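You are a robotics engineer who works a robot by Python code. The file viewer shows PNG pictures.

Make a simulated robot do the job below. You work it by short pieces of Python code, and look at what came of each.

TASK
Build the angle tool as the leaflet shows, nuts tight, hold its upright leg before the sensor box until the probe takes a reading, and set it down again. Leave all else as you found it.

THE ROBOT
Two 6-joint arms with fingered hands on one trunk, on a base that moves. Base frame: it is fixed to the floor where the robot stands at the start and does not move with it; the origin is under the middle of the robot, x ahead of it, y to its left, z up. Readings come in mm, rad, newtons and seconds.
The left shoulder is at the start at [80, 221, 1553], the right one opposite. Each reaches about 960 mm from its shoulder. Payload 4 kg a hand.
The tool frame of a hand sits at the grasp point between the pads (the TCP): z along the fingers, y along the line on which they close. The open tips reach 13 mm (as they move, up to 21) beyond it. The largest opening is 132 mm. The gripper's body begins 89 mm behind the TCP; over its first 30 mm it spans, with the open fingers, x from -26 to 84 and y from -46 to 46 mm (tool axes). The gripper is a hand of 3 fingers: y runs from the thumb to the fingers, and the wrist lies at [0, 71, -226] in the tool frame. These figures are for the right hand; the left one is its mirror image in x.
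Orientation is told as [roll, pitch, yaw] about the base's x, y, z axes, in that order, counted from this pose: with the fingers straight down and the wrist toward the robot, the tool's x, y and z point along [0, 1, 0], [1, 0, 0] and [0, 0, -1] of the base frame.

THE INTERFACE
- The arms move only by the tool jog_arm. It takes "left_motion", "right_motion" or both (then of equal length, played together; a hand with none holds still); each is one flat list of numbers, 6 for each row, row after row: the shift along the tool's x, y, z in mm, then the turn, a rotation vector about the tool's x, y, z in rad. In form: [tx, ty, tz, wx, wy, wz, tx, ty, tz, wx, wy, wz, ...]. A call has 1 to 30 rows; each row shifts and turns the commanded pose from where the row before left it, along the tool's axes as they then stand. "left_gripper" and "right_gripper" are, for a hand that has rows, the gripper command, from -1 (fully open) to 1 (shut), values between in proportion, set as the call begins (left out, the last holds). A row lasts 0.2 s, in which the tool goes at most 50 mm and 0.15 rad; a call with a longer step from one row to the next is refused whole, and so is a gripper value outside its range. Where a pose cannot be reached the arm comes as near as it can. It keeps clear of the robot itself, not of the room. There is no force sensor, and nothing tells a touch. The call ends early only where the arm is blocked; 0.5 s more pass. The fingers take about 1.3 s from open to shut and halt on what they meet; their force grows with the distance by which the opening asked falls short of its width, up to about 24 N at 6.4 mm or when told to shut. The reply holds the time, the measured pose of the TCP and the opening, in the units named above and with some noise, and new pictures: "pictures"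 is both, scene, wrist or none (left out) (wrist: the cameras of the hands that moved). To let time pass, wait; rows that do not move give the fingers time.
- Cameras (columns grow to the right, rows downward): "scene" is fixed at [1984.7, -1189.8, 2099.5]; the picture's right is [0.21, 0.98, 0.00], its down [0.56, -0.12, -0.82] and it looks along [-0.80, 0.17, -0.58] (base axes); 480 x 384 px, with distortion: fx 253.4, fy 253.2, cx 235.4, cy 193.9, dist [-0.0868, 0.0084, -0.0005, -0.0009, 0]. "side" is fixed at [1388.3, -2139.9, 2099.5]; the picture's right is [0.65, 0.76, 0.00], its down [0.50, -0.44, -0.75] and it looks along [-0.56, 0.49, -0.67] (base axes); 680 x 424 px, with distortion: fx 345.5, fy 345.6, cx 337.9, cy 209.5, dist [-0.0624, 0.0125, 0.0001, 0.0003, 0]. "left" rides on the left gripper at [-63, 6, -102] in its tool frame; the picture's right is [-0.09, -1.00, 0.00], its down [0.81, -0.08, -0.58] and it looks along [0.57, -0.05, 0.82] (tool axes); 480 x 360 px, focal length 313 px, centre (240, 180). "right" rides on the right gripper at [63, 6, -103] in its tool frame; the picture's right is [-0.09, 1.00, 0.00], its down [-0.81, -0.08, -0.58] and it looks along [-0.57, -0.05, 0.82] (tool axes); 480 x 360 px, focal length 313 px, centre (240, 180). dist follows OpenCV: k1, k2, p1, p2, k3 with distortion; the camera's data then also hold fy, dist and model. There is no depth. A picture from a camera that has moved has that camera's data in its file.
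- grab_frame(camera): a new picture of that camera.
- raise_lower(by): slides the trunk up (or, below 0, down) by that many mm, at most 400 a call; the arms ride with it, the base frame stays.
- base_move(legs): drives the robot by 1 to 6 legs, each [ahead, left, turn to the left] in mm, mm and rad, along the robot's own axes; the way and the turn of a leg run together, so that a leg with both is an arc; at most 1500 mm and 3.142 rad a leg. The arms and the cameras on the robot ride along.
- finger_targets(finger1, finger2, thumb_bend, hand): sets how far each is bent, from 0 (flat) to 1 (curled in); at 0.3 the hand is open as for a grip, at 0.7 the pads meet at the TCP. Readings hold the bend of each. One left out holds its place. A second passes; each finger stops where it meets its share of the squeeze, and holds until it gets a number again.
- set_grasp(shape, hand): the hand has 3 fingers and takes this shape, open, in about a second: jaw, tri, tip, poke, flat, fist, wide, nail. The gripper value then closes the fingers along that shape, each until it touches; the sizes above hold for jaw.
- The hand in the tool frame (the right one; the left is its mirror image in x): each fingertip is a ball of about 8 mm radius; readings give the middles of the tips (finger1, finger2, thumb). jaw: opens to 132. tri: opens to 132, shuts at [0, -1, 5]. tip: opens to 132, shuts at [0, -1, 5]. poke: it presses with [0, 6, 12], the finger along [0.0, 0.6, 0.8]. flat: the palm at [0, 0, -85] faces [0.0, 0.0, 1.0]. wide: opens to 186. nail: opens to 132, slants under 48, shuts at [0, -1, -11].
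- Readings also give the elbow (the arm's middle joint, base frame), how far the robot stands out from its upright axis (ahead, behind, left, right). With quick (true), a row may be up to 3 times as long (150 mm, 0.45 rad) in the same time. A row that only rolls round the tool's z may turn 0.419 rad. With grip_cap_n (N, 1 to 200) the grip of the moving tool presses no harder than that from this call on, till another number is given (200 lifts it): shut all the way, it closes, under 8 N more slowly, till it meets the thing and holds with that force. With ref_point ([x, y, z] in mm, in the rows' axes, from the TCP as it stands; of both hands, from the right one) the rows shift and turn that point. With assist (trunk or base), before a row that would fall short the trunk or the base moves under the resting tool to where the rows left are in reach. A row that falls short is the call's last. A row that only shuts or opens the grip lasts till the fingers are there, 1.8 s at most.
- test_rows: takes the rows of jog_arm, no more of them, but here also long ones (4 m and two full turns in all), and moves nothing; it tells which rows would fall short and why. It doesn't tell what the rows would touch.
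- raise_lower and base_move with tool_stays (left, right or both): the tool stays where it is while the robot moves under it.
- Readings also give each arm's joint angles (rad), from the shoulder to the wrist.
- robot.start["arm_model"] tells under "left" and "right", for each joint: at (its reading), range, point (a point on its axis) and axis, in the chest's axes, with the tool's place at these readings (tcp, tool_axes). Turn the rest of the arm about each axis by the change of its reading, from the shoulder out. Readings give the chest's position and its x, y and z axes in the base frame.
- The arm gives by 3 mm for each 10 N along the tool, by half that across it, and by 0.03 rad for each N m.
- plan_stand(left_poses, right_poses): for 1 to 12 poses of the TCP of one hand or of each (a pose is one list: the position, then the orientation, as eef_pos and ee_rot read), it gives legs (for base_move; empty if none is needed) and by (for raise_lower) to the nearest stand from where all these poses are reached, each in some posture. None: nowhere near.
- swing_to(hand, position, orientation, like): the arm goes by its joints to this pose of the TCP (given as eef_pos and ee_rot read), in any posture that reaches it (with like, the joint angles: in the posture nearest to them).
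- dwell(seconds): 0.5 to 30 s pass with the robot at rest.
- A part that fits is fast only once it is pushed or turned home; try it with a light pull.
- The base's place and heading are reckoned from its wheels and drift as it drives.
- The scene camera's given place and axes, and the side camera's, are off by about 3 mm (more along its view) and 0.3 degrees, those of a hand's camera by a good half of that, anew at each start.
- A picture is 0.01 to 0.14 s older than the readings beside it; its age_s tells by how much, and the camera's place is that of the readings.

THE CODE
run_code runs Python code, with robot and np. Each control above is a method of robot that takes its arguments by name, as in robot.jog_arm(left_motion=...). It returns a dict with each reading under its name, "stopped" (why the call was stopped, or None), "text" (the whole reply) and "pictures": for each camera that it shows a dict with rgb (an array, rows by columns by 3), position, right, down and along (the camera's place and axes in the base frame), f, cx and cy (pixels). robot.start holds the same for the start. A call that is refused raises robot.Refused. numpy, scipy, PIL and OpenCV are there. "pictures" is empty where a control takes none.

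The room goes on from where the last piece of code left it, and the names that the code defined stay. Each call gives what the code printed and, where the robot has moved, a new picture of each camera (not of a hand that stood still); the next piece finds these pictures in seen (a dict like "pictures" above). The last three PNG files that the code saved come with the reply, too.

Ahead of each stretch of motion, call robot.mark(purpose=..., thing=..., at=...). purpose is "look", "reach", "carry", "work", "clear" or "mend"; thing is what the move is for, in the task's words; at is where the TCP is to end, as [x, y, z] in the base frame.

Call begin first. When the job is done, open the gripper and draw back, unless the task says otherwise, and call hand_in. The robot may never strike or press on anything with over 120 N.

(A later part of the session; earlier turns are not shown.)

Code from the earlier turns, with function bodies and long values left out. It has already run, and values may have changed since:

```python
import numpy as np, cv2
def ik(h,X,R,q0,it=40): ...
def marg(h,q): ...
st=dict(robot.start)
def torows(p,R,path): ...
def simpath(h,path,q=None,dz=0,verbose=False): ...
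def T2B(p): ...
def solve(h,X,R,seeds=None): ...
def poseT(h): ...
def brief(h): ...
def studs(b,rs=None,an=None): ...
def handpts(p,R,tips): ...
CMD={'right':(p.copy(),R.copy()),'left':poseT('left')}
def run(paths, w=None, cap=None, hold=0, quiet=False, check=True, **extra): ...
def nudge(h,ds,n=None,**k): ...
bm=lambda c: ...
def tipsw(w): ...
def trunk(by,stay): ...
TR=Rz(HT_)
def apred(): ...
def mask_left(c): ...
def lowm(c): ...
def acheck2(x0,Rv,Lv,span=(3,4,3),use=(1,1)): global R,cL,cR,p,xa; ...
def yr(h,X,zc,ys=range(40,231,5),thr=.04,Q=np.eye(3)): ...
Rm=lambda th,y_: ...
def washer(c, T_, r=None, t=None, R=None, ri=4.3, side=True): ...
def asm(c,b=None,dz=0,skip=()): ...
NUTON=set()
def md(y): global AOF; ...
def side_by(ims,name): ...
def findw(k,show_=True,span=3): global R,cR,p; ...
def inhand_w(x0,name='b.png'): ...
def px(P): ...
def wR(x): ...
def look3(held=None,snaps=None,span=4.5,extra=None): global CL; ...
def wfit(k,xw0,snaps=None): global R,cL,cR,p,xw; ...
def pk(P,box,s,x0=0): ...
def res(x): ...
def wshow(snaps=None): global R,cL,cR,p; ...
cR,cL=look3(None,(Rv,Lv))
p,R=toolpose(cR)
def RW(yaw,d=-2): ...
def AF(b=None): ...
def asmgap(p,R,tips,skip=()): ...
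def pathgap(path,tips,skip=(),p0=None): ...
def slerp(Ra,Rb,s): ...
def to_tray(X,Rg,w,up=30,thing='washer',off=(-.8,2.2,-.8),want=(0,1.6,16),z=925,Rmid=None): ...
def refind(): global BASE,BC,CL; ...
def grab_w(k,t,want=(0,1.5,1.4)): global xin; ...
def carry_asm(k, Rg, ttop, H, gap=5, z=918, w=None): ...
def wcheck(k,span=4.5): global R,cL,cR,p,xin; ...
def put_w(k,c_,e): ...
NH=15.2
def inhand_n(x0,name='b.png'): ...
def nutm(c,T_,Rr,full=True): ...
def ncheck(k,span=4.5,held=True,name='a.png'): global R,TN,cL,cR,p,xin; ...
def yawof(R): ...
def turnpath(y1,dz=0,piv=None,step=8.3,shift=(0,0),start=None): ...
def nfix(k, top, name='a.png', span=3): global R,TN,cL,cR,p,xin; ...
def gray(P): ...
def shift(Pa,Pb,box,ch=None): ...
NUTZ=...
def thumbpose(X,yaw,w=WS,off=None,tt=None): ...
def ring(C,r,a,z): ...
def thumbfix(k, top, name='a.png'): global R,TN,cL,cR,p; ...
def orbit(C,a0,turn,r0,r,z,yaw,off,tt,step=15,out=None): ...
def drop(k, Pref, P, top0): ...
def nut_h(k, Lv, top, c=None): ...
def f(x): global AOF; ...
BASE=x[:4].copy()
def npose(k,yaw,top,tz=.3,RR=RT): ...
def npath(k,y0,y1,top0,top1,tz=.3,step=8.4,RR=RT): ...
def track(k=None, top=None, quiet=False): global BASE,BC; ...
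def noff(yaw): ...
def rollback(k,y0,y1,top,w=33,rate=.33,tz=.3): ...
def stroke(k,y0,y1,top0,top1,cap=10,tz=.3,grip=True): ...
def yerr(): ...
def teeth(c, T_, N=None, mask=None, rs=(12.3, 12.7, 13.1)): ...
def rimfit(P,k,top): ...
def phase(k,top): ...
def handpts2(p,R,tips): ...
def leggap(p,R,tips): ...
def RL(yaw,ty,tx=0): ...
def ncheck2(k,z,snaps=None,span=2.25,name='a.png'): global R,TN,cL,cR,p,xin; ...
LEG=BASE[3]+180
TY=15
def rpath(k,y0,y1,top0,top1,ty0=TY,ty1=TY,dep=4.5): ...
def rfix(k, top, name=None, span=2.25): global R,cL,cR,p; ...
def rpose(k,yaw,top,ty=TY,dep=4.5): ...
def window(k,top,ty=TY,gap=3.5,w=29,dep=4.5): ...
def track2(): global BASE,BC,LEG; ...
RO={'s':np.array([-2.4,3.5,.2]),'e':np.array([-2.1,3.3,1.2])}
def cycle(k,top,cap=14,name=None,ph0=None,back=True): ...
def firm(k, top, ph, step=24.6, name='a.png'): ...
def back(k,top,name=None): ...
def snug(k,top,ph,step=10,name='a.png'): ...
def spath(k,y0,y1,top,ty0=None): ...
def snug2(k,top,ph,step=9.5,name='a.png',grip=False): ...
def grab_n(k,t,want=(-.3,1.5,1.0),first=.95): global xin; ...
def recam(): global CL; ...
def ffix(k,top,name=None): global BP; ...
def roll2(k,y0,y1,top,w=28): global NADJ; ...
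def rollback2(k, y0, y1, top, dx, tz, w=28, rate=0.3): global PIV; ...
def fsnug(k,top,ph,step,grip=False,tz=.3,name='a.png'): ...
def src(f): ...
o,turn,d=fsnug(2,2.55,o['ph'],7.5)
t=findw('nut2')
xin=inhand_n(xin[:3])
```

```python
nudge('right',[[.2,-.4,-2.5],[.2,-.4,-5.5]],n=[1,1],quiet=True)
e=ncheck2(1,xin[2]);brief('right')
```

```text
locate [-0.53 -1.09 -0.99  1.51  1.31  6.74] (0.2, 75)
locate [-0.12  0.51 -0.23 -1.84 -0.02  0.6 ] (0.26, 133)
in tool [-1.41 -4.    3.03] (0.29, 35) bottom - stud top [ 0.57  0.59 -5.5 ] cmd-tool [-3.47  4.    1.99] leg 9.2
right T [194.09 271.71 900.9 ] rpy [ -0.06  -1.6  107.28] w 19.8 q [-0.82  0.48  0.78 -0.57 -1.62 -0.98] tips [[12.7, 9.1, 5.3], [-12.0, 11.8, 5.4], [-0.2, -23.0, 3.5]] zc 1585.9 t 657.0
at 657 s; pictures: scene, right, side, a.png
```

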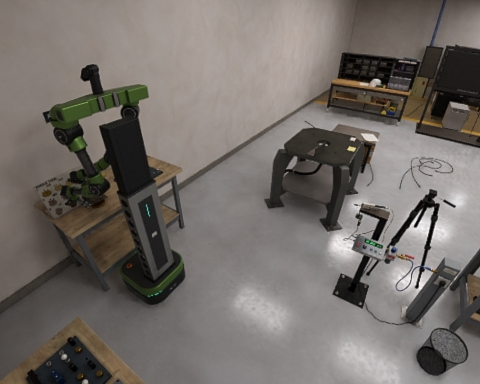

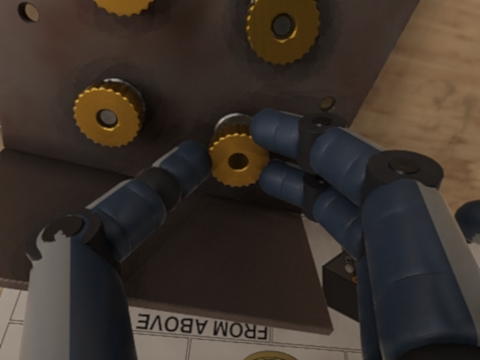

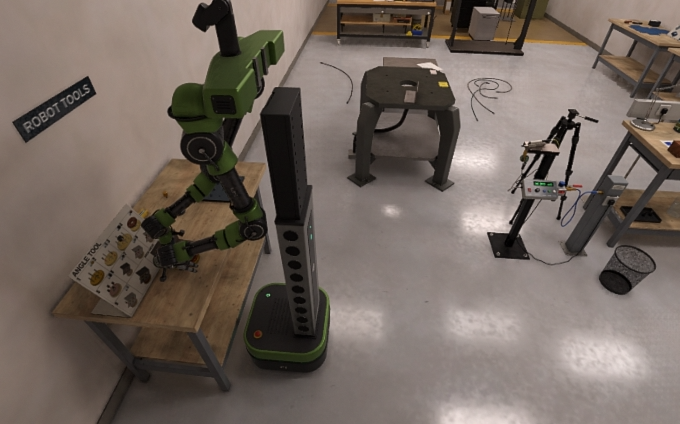

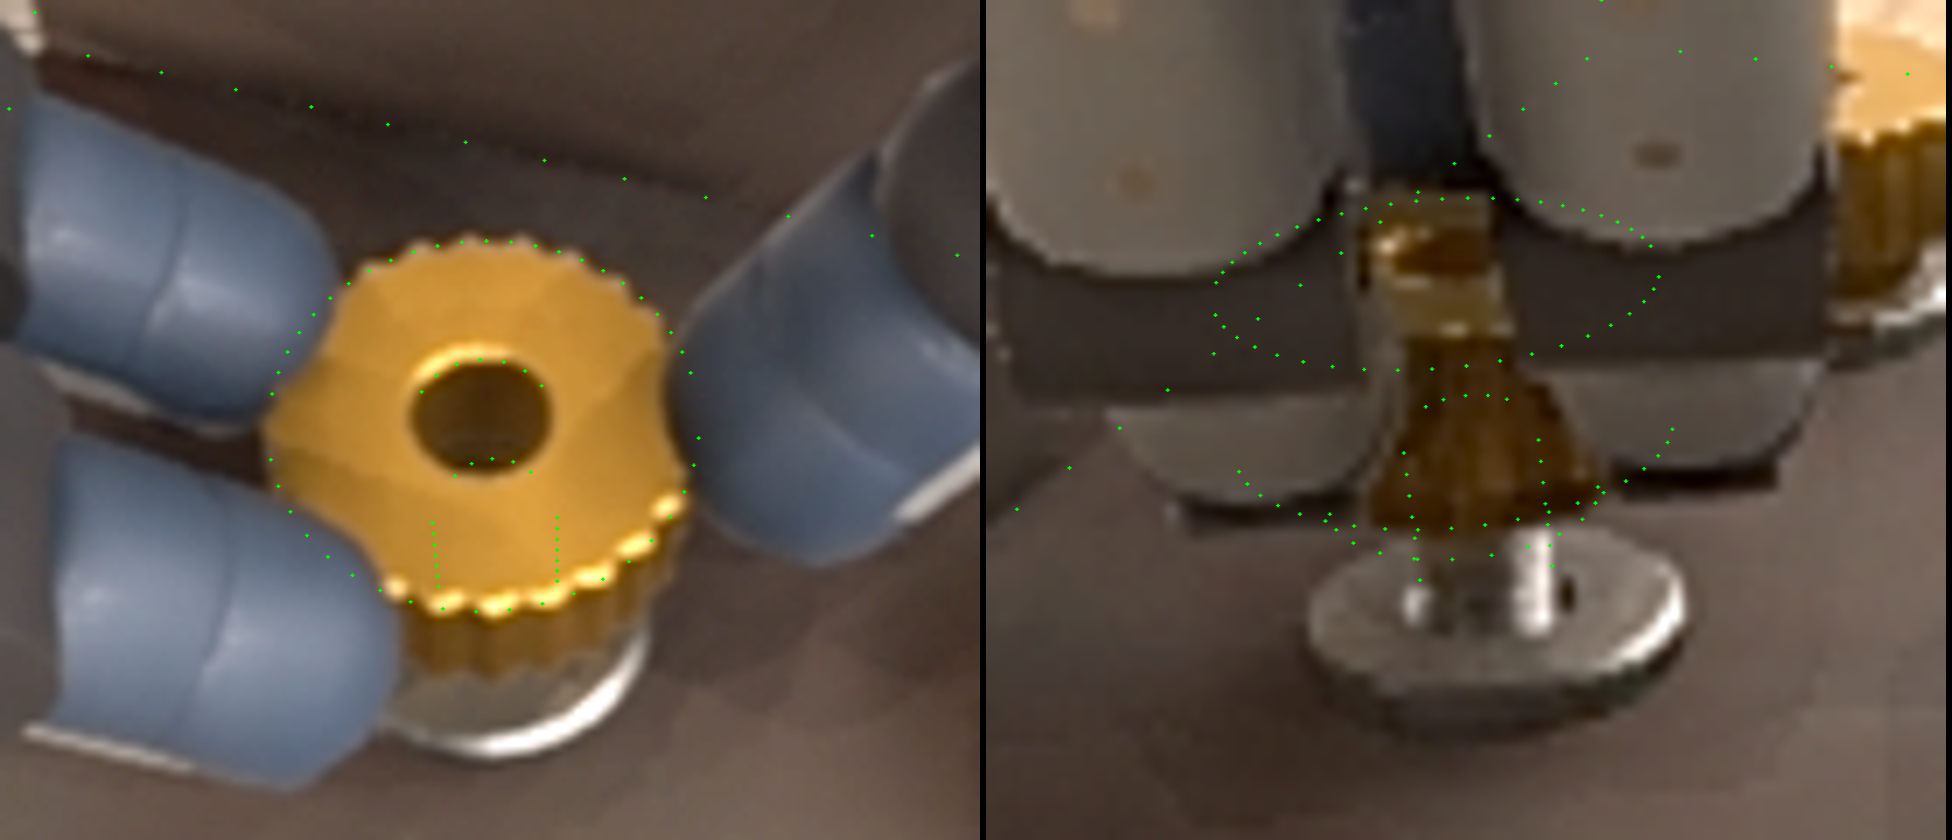

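```python
nudge('right',[[0,0,-4.3]],n=[1],quiet=True)
e=ncheck2(1,xin[2]);off=CMD['right'][0]-p
x_,q_=nut_h(1,track(quiet=True)[2],7);print('left cam height',x_,q_)
tips=np.array(st['right_fingertips'])
path=turnpath(LEG-14,dz=-1.2,piv=[xin[0],xin[1],4.5])
print([round(leggap(a-off,b,tips),1) for a,b in path],[min(asmgap(a-off,b,tips,skip=(1,)).items(),key=lambda kv:kv[1]) for a,b in path])
print(teeth(cR,TN,24))
```

```text
locate [-0.88 -0.29 -0.38  2.79 -4.36  6.72] (0.29, 74)
locate [-0.13  0.48 -0.31 -2.44  0.45  0.25] (0.28, 132)
in tool [-1.6  -4.14  3.03] (0.28, 37) bottom - stud top [ 0.06  1.32 -8.8 ] cmd-tool [-2.75  3.15  1.02] leg 10.2
left cam height [0.24 4.87] (0.06, 7)
[np.float64(15.3), np.float64(21.5), np.float64(17.6), np.float64(11.8), np.float64(6.3)] [('plate', 13.1), ('plate', 12.9), ('plate', 12.6), ('plate', 12.4), ('leg', 8.3)]
(14.7, 0.4)
at 658 s; pictures: scene, right, side, a.png
```

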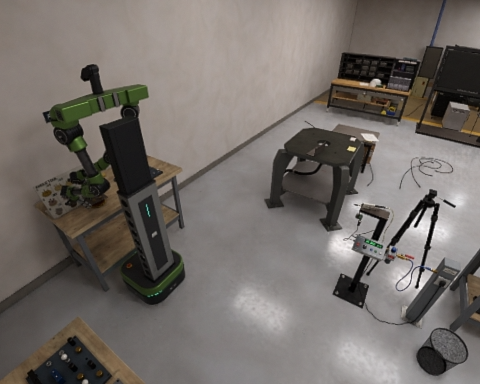

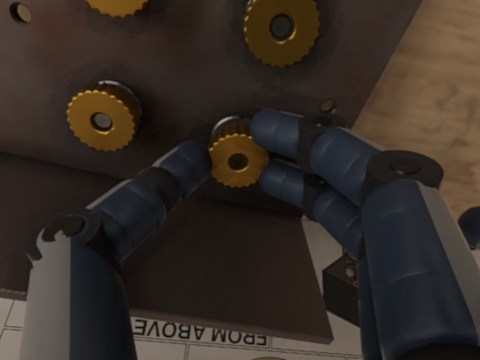

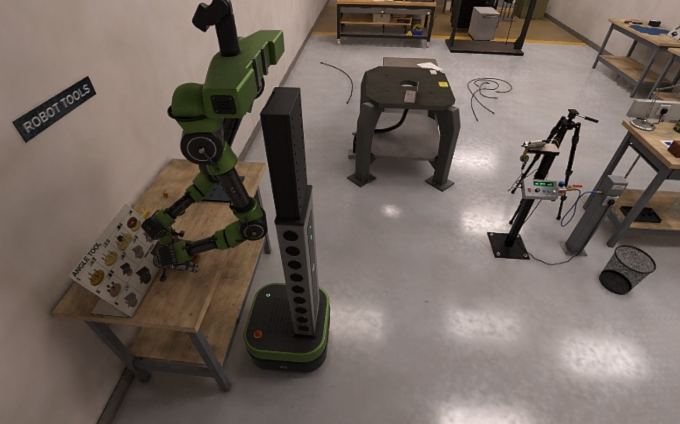

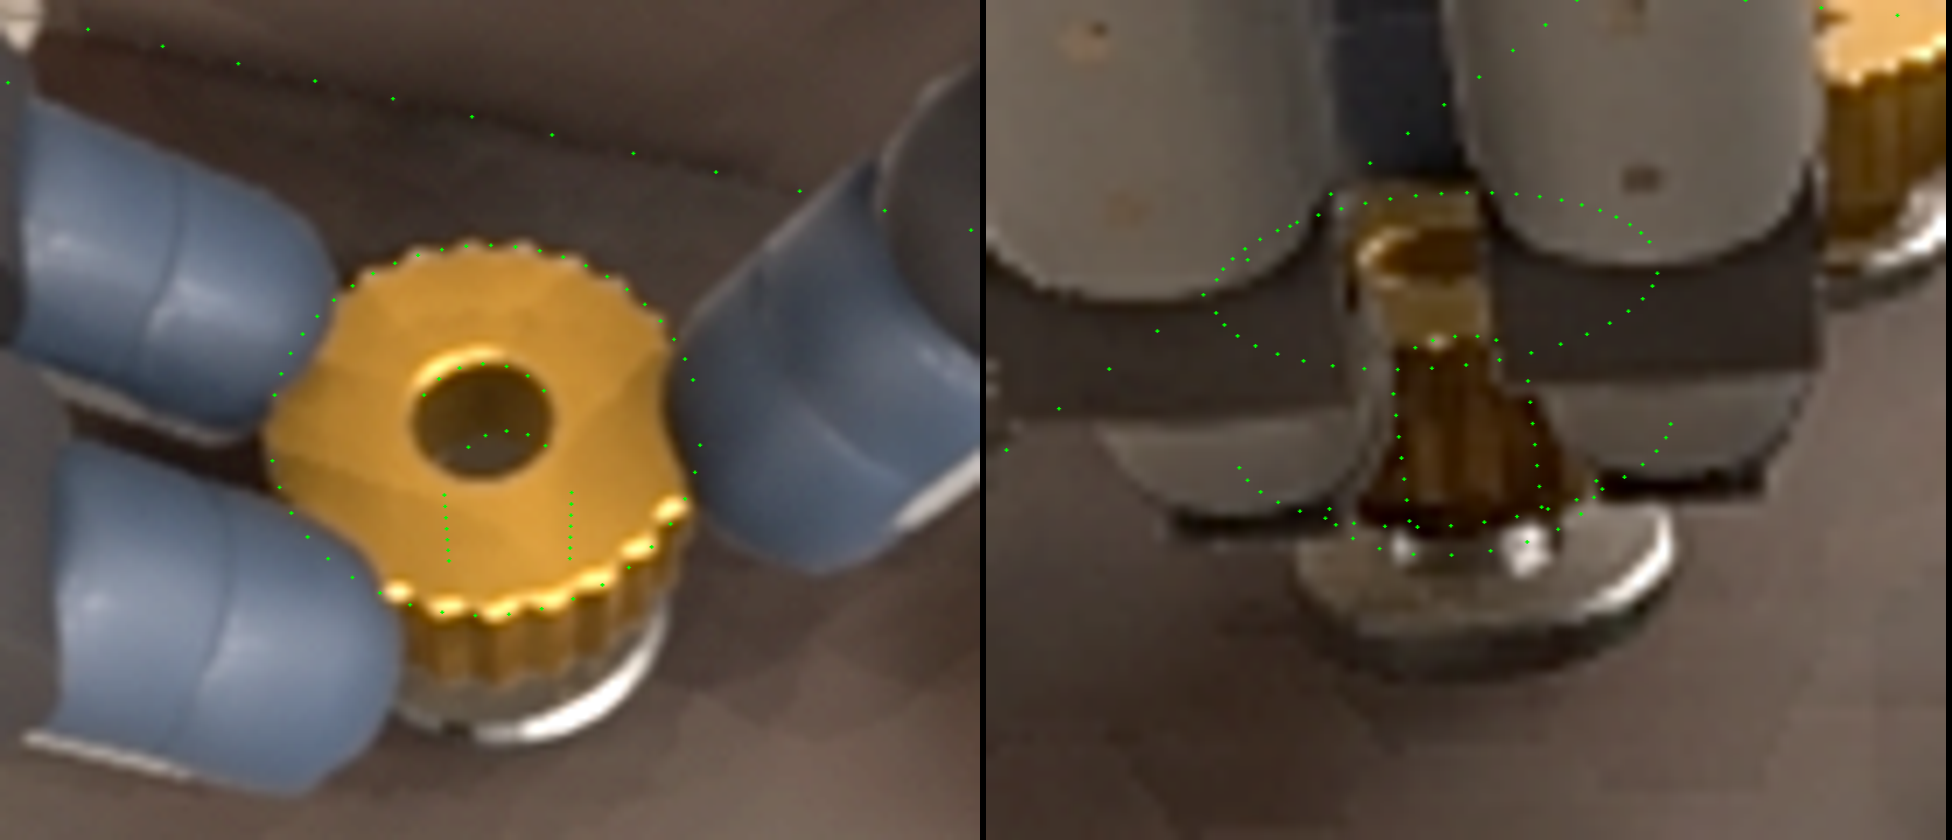

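```python
robot.mark(purpose='work',thing='knurled nut (far left): screw down',at=list(T2B(CMD['right'][0])))
y0=yawof(CMD['right'][1])
run({'right':turnpath(LEG-14,dz=-1.4,piv=[xin[0],xin[1],4.5],shift=(0,-.5))},quiet=True)
print(track2());e=ncheck2(1,xin[2]-.5,name='b.png');print(teeth(cR,TN,24),y0-yawof(CMD['right'][1]));brief('right')
print(RO,window(1,7.1))
```

```text
MARGIN right [0.39, 0.36, 0.35, 0.34, -9.0]
Traceback (most recent call last):
  File "code261", line 3, in <module>
    run({'right':turnpath(LEG-14,dz=-1.4,piv=[xin[0],xin[1],4.5],shift=(0,-.5))},quiet=True)
    ~~~^^^^^^^^^^^^^^^^^^^^^^^^^^^^^^^^^^^^^^^^^^^^^^^^^^^^^^^^^^^^^^^^^^^^^^^^^^^^^^^^^^^^^
  File "code57", line 16, in run
    if min(ms)<0.02: print('MARGIN',h,[float(m) for m in ms]);raise Exception('reach')
                                                              ^^^^^^^^^^^^^^^^^^^^^^^^
Exception: reach
at 658 s; pictures: none, as the robot has not moved
```

```python
path=turnpath(LEG-14,dz=-1.4,piv=[xin[0],xin[1],4.5],shift=(0,-.5))
simpath('right',[(T2B(a),TR@b) for a,b in path],verbose=True)
print([ (j['range']) for j in robot.start['arm_model']['right']['joints']] if 'joints' in robot.start['arm_model']['right'] else robot.start['arm_model']['right'])
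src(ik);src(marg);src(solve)
y2,y1=window(1,7.1);print(y2,y1,LEG)
pth=rpath(1,LEG+5,y2,7.1,7.1)+rpath(1,y2,y1,7.1,7.1)
simpath('right',[(T2B(a),TR@b) for a,b in pth],verbose=True)
r=robot.test_rows(right_motion=torows(*CMD['right'],path));print(r['text'])
```

```text
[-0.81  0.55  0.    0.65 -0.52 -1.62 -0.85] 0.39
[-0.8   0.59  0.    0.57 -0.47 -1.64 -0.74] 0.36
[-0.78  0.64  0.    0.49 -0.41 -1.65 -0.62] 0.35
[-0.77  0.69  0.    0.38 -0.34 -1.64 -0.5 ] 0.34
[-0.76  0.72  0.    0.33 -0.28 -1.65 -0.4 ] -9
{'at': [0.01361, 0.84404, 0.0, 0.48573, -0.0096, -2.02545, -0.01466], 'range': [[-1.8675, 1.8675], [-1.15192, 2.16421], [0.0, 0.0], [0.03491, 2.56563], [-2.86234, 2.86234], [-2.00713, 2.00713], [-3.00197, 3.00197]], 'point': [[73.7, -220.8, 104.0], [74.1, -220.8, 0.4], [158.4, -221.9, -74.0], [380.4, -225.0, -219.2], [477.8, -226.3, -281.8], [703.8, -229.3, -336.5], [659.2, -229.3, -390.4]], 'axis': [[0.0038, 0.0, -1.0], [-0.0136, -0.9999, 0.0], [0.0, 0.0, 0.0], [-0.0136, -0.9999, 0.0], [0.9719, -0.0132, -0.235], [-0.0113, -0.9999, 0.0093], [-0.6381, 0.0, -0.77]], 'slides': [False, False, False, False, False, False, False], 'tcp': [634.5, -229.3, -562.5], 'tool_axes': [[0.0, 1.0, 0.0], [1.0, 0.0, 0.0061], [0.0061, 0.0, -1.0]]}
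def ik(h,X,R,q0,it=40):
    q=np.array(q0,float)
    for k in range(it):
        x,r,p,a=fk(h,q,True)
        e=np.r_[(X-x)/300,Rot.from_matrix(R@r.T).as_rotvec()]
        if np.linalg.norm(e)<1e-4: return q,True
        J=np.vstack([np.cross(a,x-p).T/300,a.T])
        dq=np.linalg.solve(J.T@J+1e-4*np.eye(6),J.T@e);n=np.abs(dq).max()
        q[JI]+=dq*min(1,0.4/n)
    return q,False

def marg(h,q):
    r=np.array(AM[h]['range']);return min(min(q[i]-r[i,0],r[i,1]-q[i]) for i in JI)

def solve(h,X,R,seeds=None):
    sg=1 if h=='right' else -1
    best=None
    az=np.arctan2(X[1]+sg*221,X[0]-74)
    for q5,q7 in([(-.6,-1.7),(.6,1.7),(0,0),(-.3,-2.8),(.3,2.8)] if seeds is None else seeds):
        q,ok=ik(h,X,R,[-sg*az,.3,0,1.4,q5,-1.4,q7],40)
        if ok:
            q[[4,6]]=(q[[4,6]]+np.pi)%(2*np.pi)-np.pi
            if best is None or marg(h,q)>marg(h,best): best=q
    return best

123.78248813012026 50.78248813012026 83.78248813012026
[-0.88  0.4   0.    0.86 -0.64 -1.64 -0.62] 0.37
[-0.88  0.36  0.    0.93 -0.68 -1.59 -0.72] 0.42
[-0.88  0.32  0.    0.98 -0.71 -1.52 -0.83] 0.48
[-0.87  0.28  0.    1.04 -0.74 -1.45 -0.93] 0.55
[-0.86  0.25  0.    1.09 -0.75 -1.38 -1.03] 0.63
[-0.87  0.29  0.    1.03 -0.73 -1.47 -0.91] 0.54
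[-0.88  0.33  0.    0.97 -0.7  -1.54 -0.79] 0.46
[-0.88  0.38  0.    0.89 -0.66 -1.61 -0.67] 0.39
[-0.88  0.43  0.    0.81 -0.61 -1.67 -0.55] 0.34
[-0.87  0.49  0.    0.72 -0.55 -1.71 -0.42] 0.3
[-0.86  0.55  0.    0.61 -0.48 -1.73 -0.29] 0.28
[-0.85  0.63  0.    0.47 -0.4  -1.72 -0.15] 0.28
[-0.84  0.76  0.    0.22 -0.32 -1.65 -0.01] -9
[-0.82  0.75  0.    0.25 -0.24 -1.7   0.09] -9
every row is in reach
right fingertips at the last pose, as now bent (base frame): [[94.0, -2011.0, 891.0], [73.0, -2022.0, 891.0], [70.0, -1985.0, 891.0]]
at 658 s; pictures: scene, side
```

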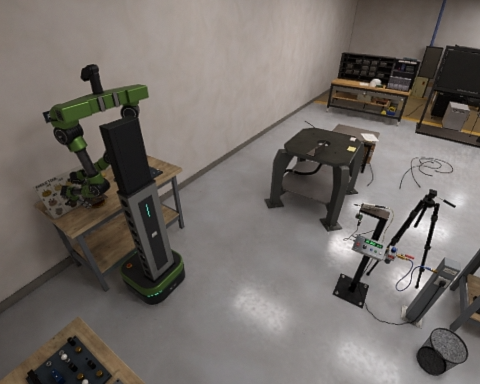

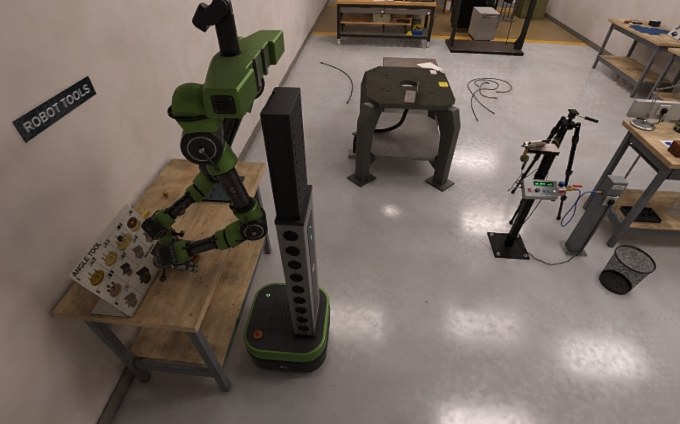

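```python
for dz in (-10,-20,-30,-40):
    for top in (7.1,2.4):
        pth=rpath(1,LEG+5,y2,top,top)+rpath(1,y2,y1,top,top)
        ms,q=simpath('right',[(T2B(a),TR@b) for a,b in pth],dz=dz);print(dz,top,[float(m) for m in ms],q)
    pth=spath(1,LEG+25,LEG-22,2.4);ms,q=simpath('right',[(T2B(a),TR@b) for a,b in pth],dz=dz);print('  snug',[float(m) for m in ms],q)
    ms,q=simpath('left',[(T2B(CMD['left'][0]),TR@CMD['left'][1])],dz=dz);print('  left',ms,q)
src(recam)
```

```text
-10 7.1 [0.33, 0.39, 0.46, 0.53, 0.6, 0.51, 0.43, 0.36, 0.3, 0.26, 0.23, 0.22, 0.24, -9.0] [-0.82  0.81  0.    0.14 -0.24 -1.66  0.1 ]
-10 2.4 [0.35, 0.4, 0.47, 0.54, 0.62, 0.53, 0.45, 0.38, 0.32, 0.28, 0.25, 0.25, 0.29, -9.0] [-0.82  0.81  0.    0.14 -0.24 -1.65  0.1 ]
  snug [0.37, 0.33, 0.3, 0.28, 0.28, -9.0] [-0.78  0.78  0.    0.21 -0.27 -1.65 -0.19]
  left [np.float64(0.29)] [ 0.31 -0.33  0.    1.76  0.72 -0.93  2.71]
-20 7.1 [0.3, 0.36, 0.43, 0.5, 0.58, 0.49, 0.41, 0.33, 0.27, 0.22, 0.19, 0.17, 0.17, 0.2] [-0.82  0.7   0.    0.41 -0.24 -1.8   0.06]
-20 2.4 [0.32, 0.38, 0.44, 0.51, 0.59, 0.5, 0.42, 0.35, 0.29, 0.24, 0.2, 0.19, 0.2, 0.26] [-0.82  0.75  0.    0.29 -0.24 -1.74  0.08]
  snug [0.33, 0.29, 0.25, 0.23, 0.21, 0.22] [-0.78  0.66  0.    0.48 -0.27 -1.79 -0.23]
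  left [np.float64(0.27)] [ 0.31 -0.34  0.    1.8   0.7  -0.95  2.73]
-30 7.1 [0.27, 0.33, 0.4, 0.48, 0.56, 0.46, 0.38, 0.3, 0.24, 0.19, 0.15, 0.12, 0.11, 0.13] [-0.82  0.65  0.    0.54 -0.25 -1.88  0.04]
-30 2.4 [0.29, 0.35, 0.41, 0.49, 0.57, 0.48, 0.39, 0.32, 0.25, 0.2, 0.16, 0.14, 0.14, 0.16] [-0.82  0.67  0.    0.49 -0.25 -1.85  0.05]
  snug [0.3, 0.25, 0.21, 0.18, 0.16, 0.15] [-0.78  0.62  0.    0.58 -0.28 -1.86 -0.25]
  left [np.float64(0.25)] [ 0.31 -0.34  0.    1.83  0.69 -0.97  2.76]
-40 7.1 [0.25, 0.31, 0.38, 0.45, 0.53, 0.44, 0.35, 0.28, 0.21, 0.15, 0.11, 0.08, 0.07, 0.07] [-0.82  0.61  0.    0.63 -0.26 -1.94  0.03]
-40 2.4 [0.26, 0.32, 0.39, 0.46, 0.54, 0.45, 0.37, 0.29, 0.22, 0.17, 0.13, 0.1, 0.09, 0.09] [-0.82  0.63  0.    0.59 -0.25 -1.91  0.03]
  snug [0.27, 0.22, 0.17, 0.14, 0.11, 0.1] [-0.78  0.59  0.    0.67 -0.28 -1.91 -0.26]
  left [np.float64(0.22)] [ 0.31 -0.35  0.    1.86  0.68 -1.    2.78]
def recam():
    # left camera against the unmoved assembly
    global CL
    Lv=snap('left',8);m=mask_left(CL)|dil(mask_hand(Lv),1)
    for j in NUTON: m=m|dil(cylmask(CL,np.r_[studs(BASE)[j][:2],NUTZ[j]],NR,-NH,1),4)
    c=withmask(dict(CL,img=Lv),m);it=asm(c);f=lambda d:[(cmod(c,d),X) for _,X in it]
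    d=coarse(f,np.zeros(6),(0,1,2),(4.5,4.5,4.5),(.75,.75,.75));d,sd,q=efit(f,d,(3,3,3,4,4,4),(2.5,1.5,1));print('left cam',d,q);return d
at 658 s; pictures: none, as the robot has not moved
```

```python
y0=yawof(CMD['right'][1])
run({'right':turnpath(LEG-6,dz=-1.4,piv=[xin[0],xin[1],4.5],shift=(0,-.5))},quiet=True)
print(track2());e=ncheck2(1,xin[2]-.5,name='b.png');print(teeth(cR,TN,24),y0-yawof(CMD['right'][1]));brief('right')
print(RO,window(1,7.1))
```

```text
[0.4 0.1 0.  0.3]
locate [-0.66 -0.32  0.39 -0.27 -5.25  4.92] (0.23, 55)
locate [ 0.43 -0.18 -1.19 -3.21 -1.53  1.73] (0.31, 153)
in tool [-1.95 -4.08  2.53] (0.36, 39) bottom - stud top [ 0.87  0.66 -9.57] cmd-tool [-3.4   3.22  0.92] leg 10.8
(1.9, 0.45) 29.999999999999986
right T [196.12 273.36 895.7 ] rpy [-0.17 -1.2  77.15] w 19.5 q [-0.78  0.7   0.36 -0.35 -1.65 -0.49] tips [[12.7, 9.1, 5.3], [-12.0, 12.3, 3.3], [0.8, -23.1, 3.5]] zc 1588.0 t 659.0
{'s': array([-1.96,  4.58,  1.56]), 'e': array([-2.01,  4.32,  3.69])} (np.float64(123.56268016122708), np.float64(51.56268016122708))
at 659 s; pictures: scene, right, side, b.png
```

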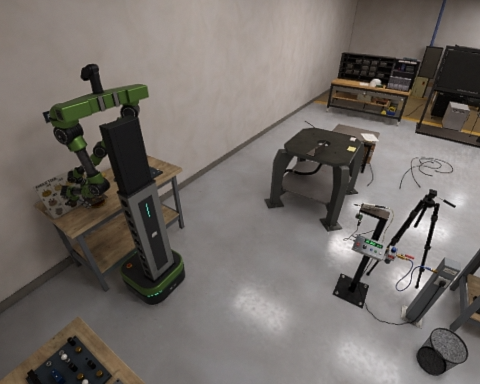

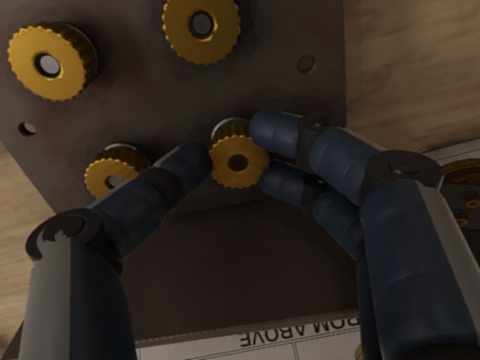

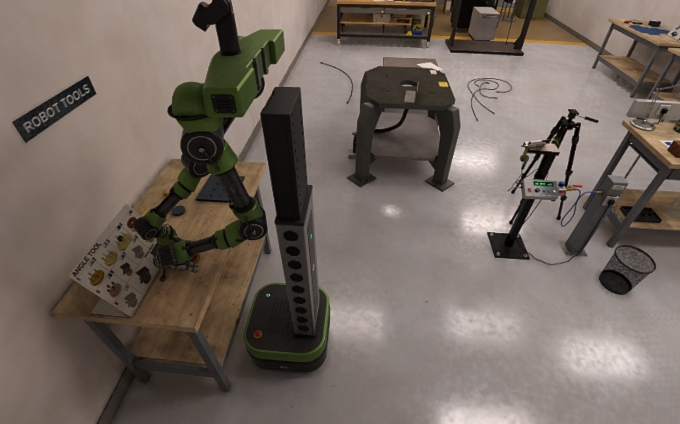

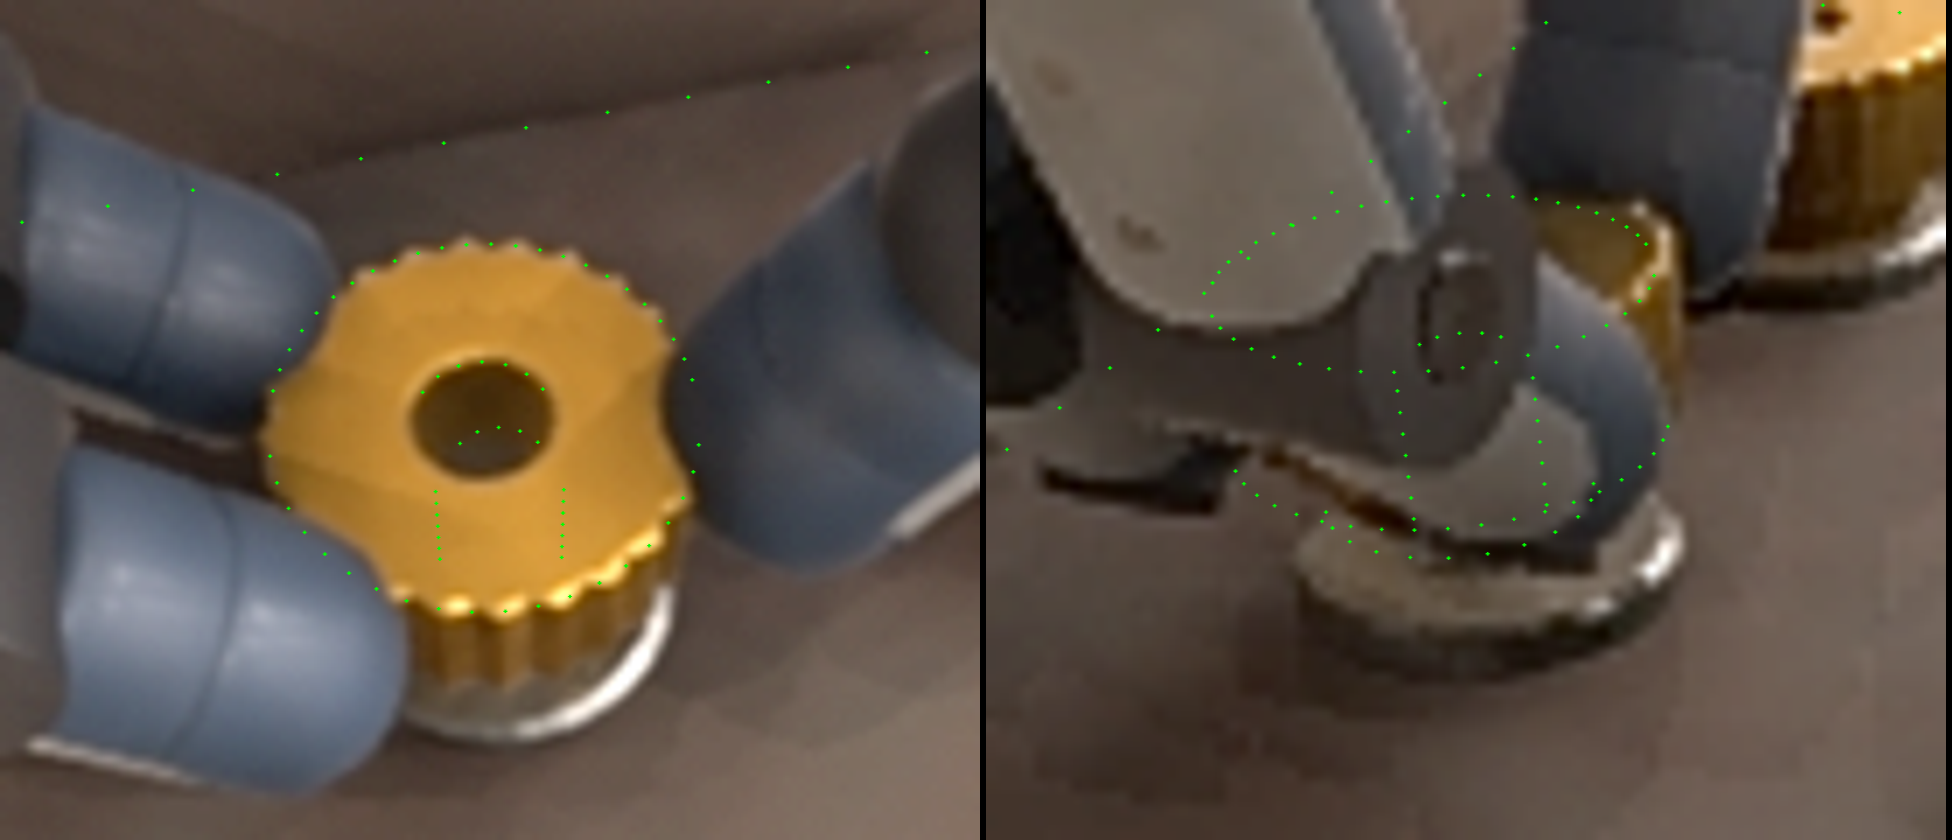

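```python
NUTON.add(1);NUTZ[1]=888.06+7.2;TOP=7.15;TOT=28
RO['s']=np.array([-2.6,4.0,.9]);RO['e']=np.array([-2.7,3.7,1.8])
y=yawof(CMD['right'][1]);y2,_=window(1,TOP,w=33)
path=[CMD['right'],rpose(1,y,6.6,0)]+rpath(1,y,y2,6.6,TOP,0,TY)
print(y2,[round(leggap(a-[-2.8,3.7,1],b,tipsw(33)),1) for a,b in path],pathgap(path,tipsw(33),skip=(1,)))
run({'right':path},w=33,cap=200,quiet=True)
d=track2();o=rfix(1,TOP,'b.png');print(d,o)
```

```text
123.56268016122708 [np.float64(11.3), np.float64(10.6), np.float64(18.8), np.float64(23.3), np.float64(18.7), np.float64(13.6), np.float64(8.6), np.float64(3.5)] (4.8, 's2', array([193., 268., 896.]))
MARGIN right [0.31, -9.0, -0.1, -0.26, -0.39, -0.5, -0.6, -0.69]
Traceback (most recent call last):
  File "code265", line 6, in <module>
    run({'right':path},w=33,cap=200,quiet=True)
    ~~~^^^^^^^^^^^^^^^^^^^^^^^^^^^^^^^^^^^^^^^^
  File "code57", line 16, in run
    if min(ms)<0.02: print('MARGIN',h,[float(m) for m in ms]);raise Exception('reach')
                                                              ^^^^^^^^^^^^^^^^^^^^^^^^
Exception: reach
at 659 s; pictures: none, as the robot has not moved
```

```python
print(CMD['right'][0],rpose(1,y,6.6,0)[0])
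path=[CMD['right'],rpose(1,y+2,9.3,0)]+rpath(1,y+2,y2,9.3,TOP,0,TY)
print(simpath('right',[(T2B(a),TR@b) for a,b in path],verbose=True))
run({'right':path},w=33,cap=200,quiet=True)
d=track2();o=rfix(1,TOP,'b.png');print(d,o)
```

```text
[192.79 274.93 897.22] [192.69 268.85 896.33]
[-0.77  0.7   0.    0.35 -0.34 -1.63 -0.5 ] 0.31
[-0.78  0.73  0.    0.3  -0.38 -1.62 -0.52] 0.26
[-0.8   0.6   0.    0.54 -0.46 -1.67 -0.62] 0.34
[-0.83  0.52  0.    0.68 -0.54 -1.66 -0.71] 0.35
[-0.84  0.44  0.    0.8  -0.61 -1.62 -0.79] 0.39
[-0.86  0.38  0.    0.9  -0.67 -1.55 -0.87] 0.45
[-0.86  0.31  0.    1.   -0.72 -1.47 -0.95] 0.53
[-0.86  0.25  0.    1.08 -0.75 -1.38 -1.02] 0.63
([np.float64(0.31), np.float64(0.26), np.float64(0.34), np.float64(0.35), np.float64(0.39), np.float64(0.45), np.float64(0.53), np.float64(0.63)], array([-0.86,  0.25,  0.  ,  1.08, -0.75, -1.38, -1.02]))
[-0.1  0.6  0.  -0. ] {'nut': array([0.1, 1.6]), 'piv': array([ 0.5, -1. , -5.4]), 'off': array([-3.1,  3.2,  1.8]), 'bz': array([-8.2, -3.4, -4.6]), 'br': array([23.7, 24.2, 28.8]), 'leg': 4.0, 'ph': 7.6, 's': 0.49, 'yaw': 122.5}
at 662 s; pictures: scene, right, side, b.png
```

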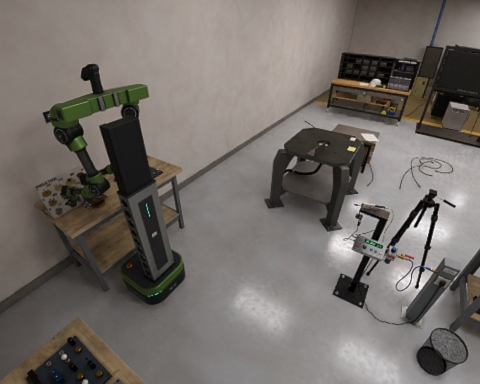

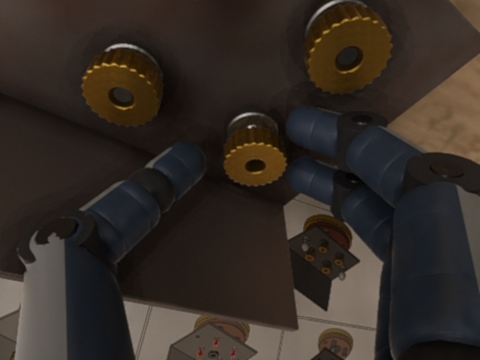

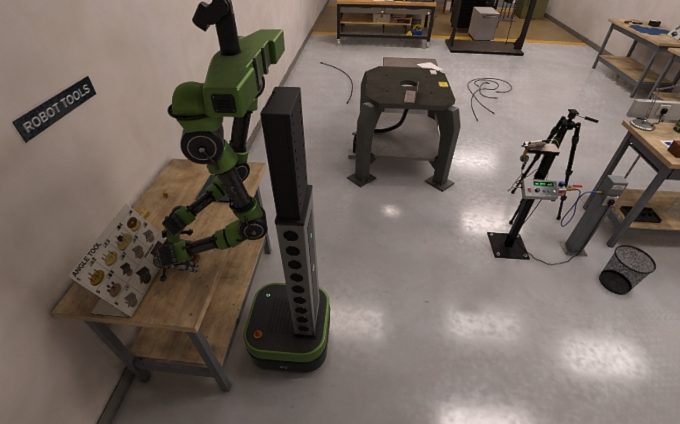

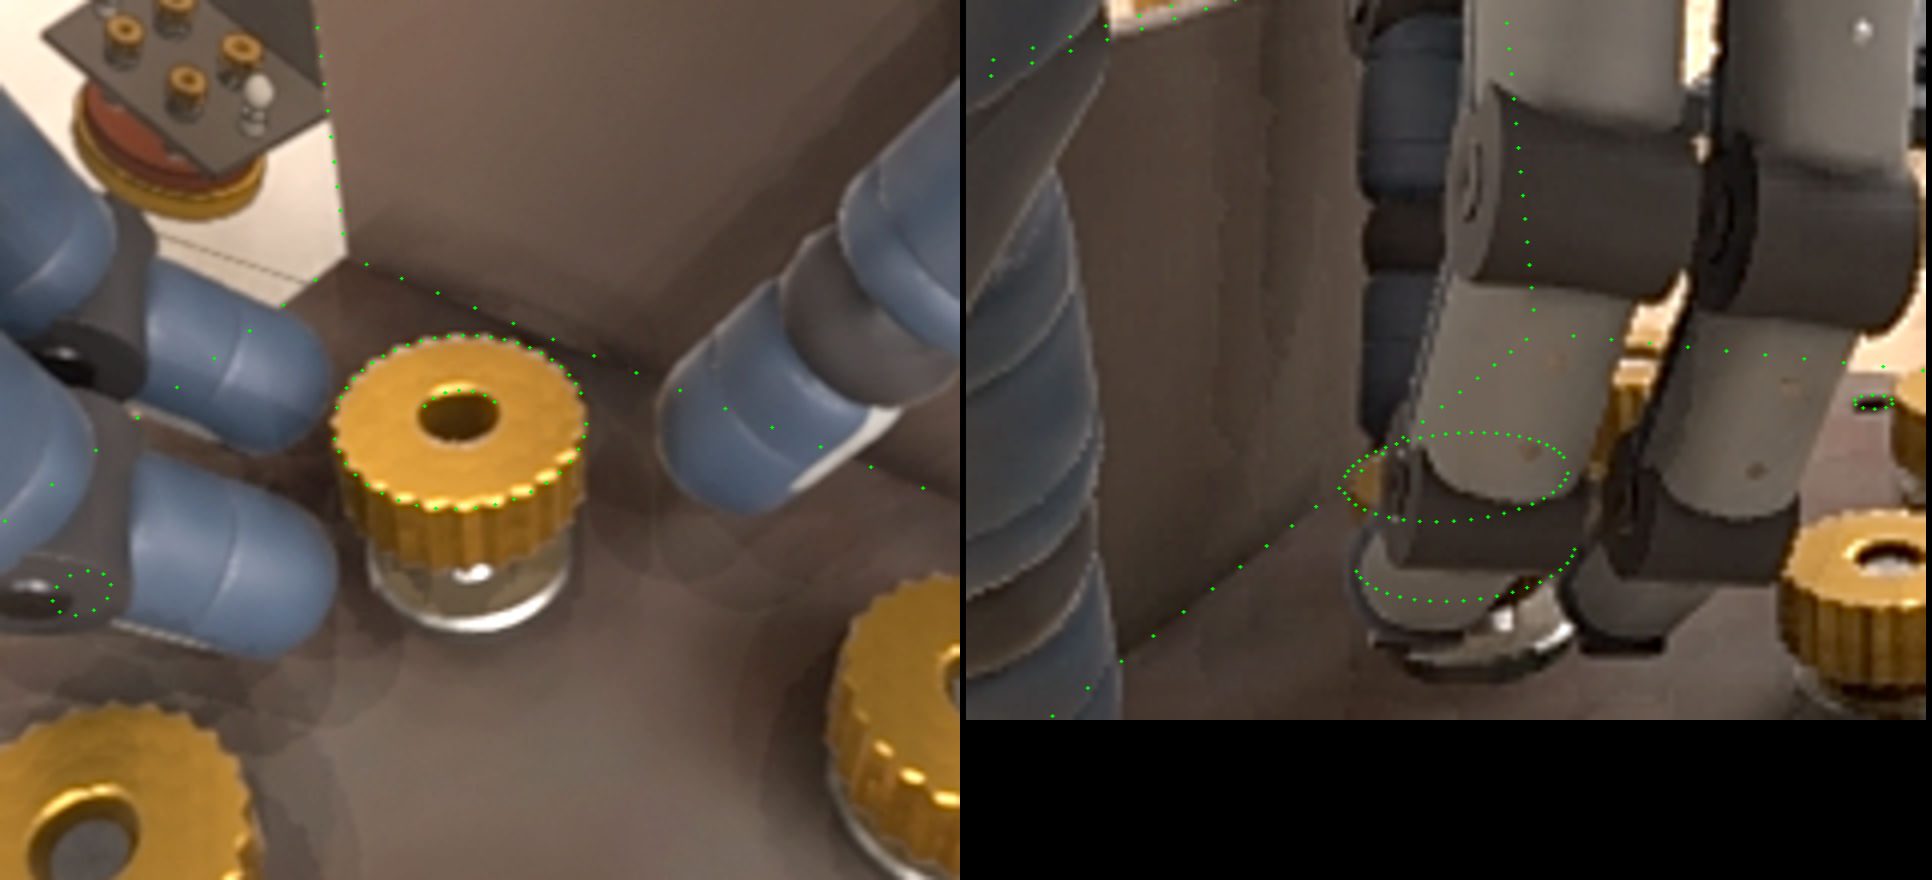

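```python
track2();d0=recam()
trunk(-32,'both')
d=recam();print(d-d0)
```

```text
left cam [ 0.6  -0.95 -0.69  0.19 -0.96  1.68] (0.25, 124)
time: 663.1
left T [117.53 369.13 922.9 ] rpy [ 26.81   0.11 179.88] w 131.9 q [ 0.32 -0.36  1.84  0.7  -0.98  2.75] tips [[-11.8, 74.0, 5.2], [11.8, 74.1, 5.1], [0.1, -75.2, 3.1]] zc 1554.2 t 663.1
  cmd-read [-0.1  -2.69 -0.2 ]
right T [196.72 265.81 893.4 ] rpy [-14.95   0.69 122.87] w 35.4 q [-0.87  0.21  1.22 -0.76 -1.47 -1.08] tips [[12.0, 23.1, 4.1], [-11.7, 24.6, 5.3], [-0.1, -25.8, 4.0]] zc 1554.2 t 663.1
  cmd-read [-3.51  2.38  2.59]
left cam [ 0.69 -0.02 -0.45 -0.18  0.33  2.54] (0.22, 128)
[ 0.08  0.93  0.24 -0.37  1.29  0.87]
at 663 s; pictures: scene, side
```

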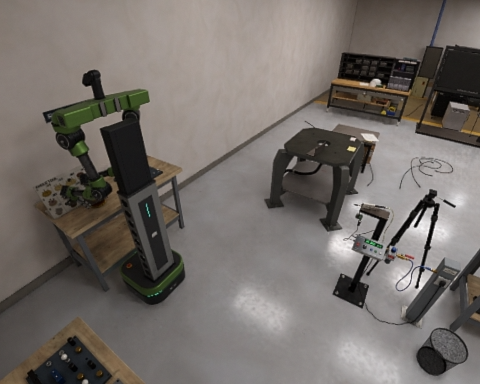

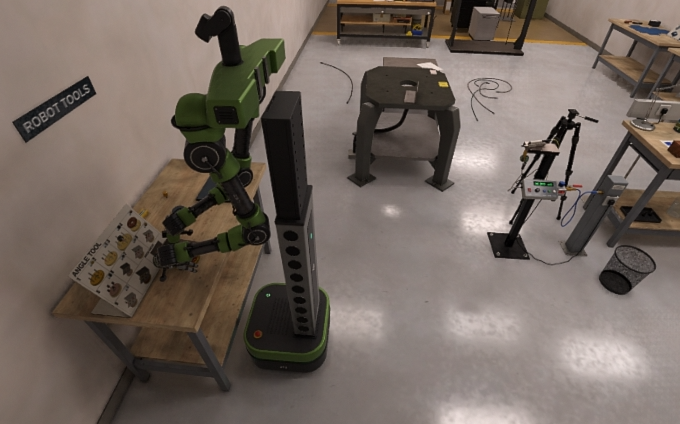

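```python
d=track2();o=rfix(1,TOP,'b.png');print(d,o)
RO['s']=RO['s']-.7*np.clip(o['piv']+[0,0,4.5],-2,2);RO['e']=RO['e']-.5*np.clip(o['piv']+[0,0,4.5],-2,2);print(RO)
y2,y1=window(1,TOP);print(y2,y1)
pth=rpath(1,yawof(CMD['right'][1]),y1,TOP,TOP);print(pathgap(pth,tipsw(29),skip=(1,)),pathgap(pth,tipsw(20),skip=(1,)))
# gap of the right hand to the resting left hand
pl,Rl=poseT('left');Pl,rl=handpts(pl,Rl,np.array(st['left_fingertips']))
gs=[]
for a,b in pth:
    P_,r_=handpts(a-RO['e'],b,tipsw(29));D=np.linalg.norm(P_[:,None]-Pl[None],axis=2)-r_[:,None]-rl[None];gs.append(round(float(D.min()),1))
print(gs)
```

```text
[-0.6 -0.3  0.   0. ] {'nut': array([0. , 1.7]), 'piv': array([ 0.8, -0.7, -6.2]), 'off': array([-2.9,  2.7,  2.6]), 'bz': array([-9.1, -4.2, -5.4]), 'br': array([23.6, 24.5, 28.6]), 'leg': 4.0, 'ph': 7.5, 's': 0.48, 'yaw': 122.5}
{'s': array([-3.16,  4.49,  2.09]), 'e': array([-3.1 ,  4.05,  2.65])}
123.54530551683308 51.54530551683308
(6.1, 's2', array([193., 268., 896.])) (6.6, 's2', array([193., 268., 896.]))
[45.7, 42.7, 40.7, 39.9, 38.0, 34.3, 32.3, 32.3, 34.3]
at 663 s; pictures: b.png
```

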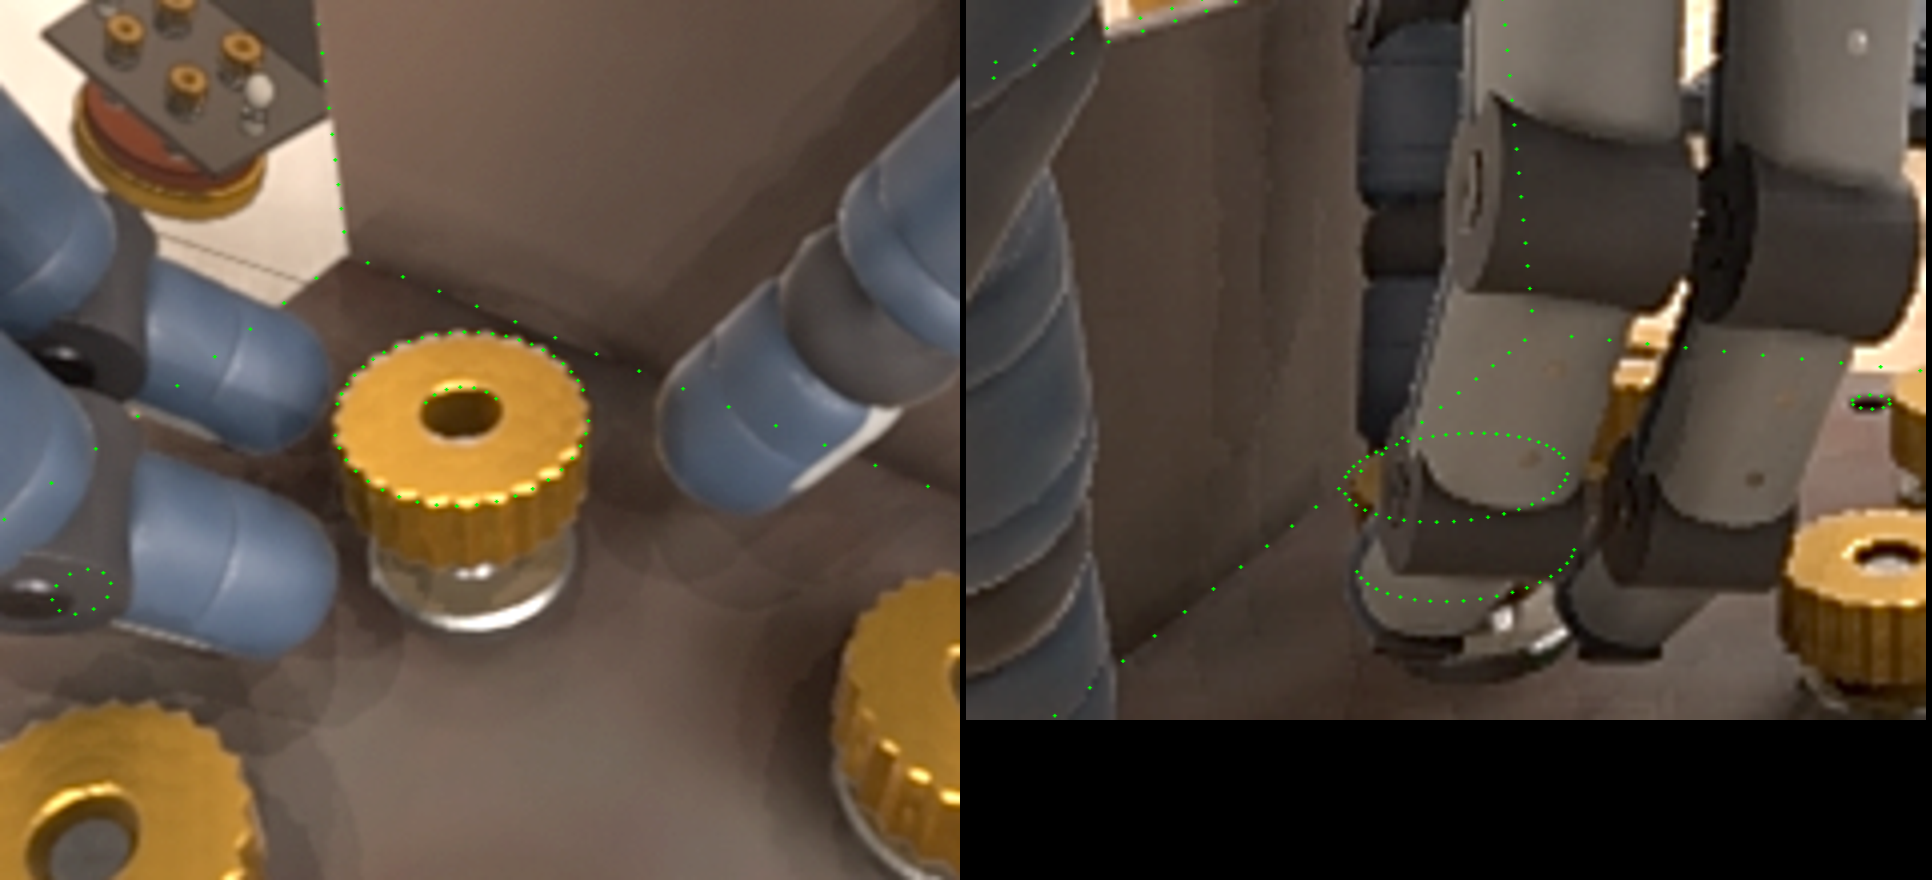

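```python
def cycle(k,top,cap=14,name=None,ph0=None,back=True,fix=False):
    y0=yawof(CMD['right'][1]);_,y1=window(k,top);t1=top-(y0-y1-6)/360*1.25
    run({'right':[rpose(k,y0,top) if fix else CMD['right']]+rpath(k,y0,y1,top,t1)},w=0,cap=cap,quiet=True)
    d=track2();o=rfix(k,t1,name and 'b.png');RO['e']=RO['e']-.3*np.clip(o['piv']+[0,0,4.5],-2,2)
    s=f"end d{d[[0,1,3]]} piv{o['piv']} leg {o['leg']} ph {o['ph']}"
    slip=None if ph0 is None else round(((o['ph']-ph0+(y0-y1))+3)%15-3,1)
    if np.abs(d).max()>2.5: print(s);raise Exception('moved')
    if back:
        y2,_=window(k,t1)
        run({'right':[CMD['right']]+rpath(k,y1,y2,t1,t1)},w=29,cap=200,quiet=True)
        d=track2();o=rfix(k,t1,name and 'a.png');RO['s']=RO['s']-.4*np.clip(o['piv']+[0,0,4.5],-2,2)
        s+=f" | start d{d[[0,1,3]]} nut{o['nut']} piv{o['piv']} leg {o['leg']} ph {o['ph']}"
    global TOT
    TOT+=y0-y1-(slip or 0);NUTZ[k]=888.06+t1
    print(s,'| stroke',round(y0-y1),'slip',slip,'top',round(t1,2),'tot',round(TOT),'t',round(st['time']))
    return t1,o,slip
TOT=25
TOP,o,slip=cycle(1,TOP,name=True,ph0=o['ph'],fix=True);brief('right')
```

```text
end d[-0.1 -1.2  0.1] piv[-2.   1.1 -3.7] leg 6.1 ph 5.8 | start d[ 0.1  0.2 -0.3] nut[0.1 1.6] piv[ 0.  -1.  -4.9] leg 4.8 ph 5.0 | stroke 72 slip 10.3 top 6.92 tot 87 t 669
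right T [195.11 265.15 896.  ] rpy [-14.9    0.63 123.04] w 28.6 q [-0.87  0.21  1.23 -0.75 -1.48 -1.09] tips [[12.2, 21.7, 5.2], [-11.8, 21.9, 4.4], [0.1, -23.3, 3.9]] zc 1555.8 t 668.8
at 669 s; pictures: scene, right, side, b.png, a.png
```

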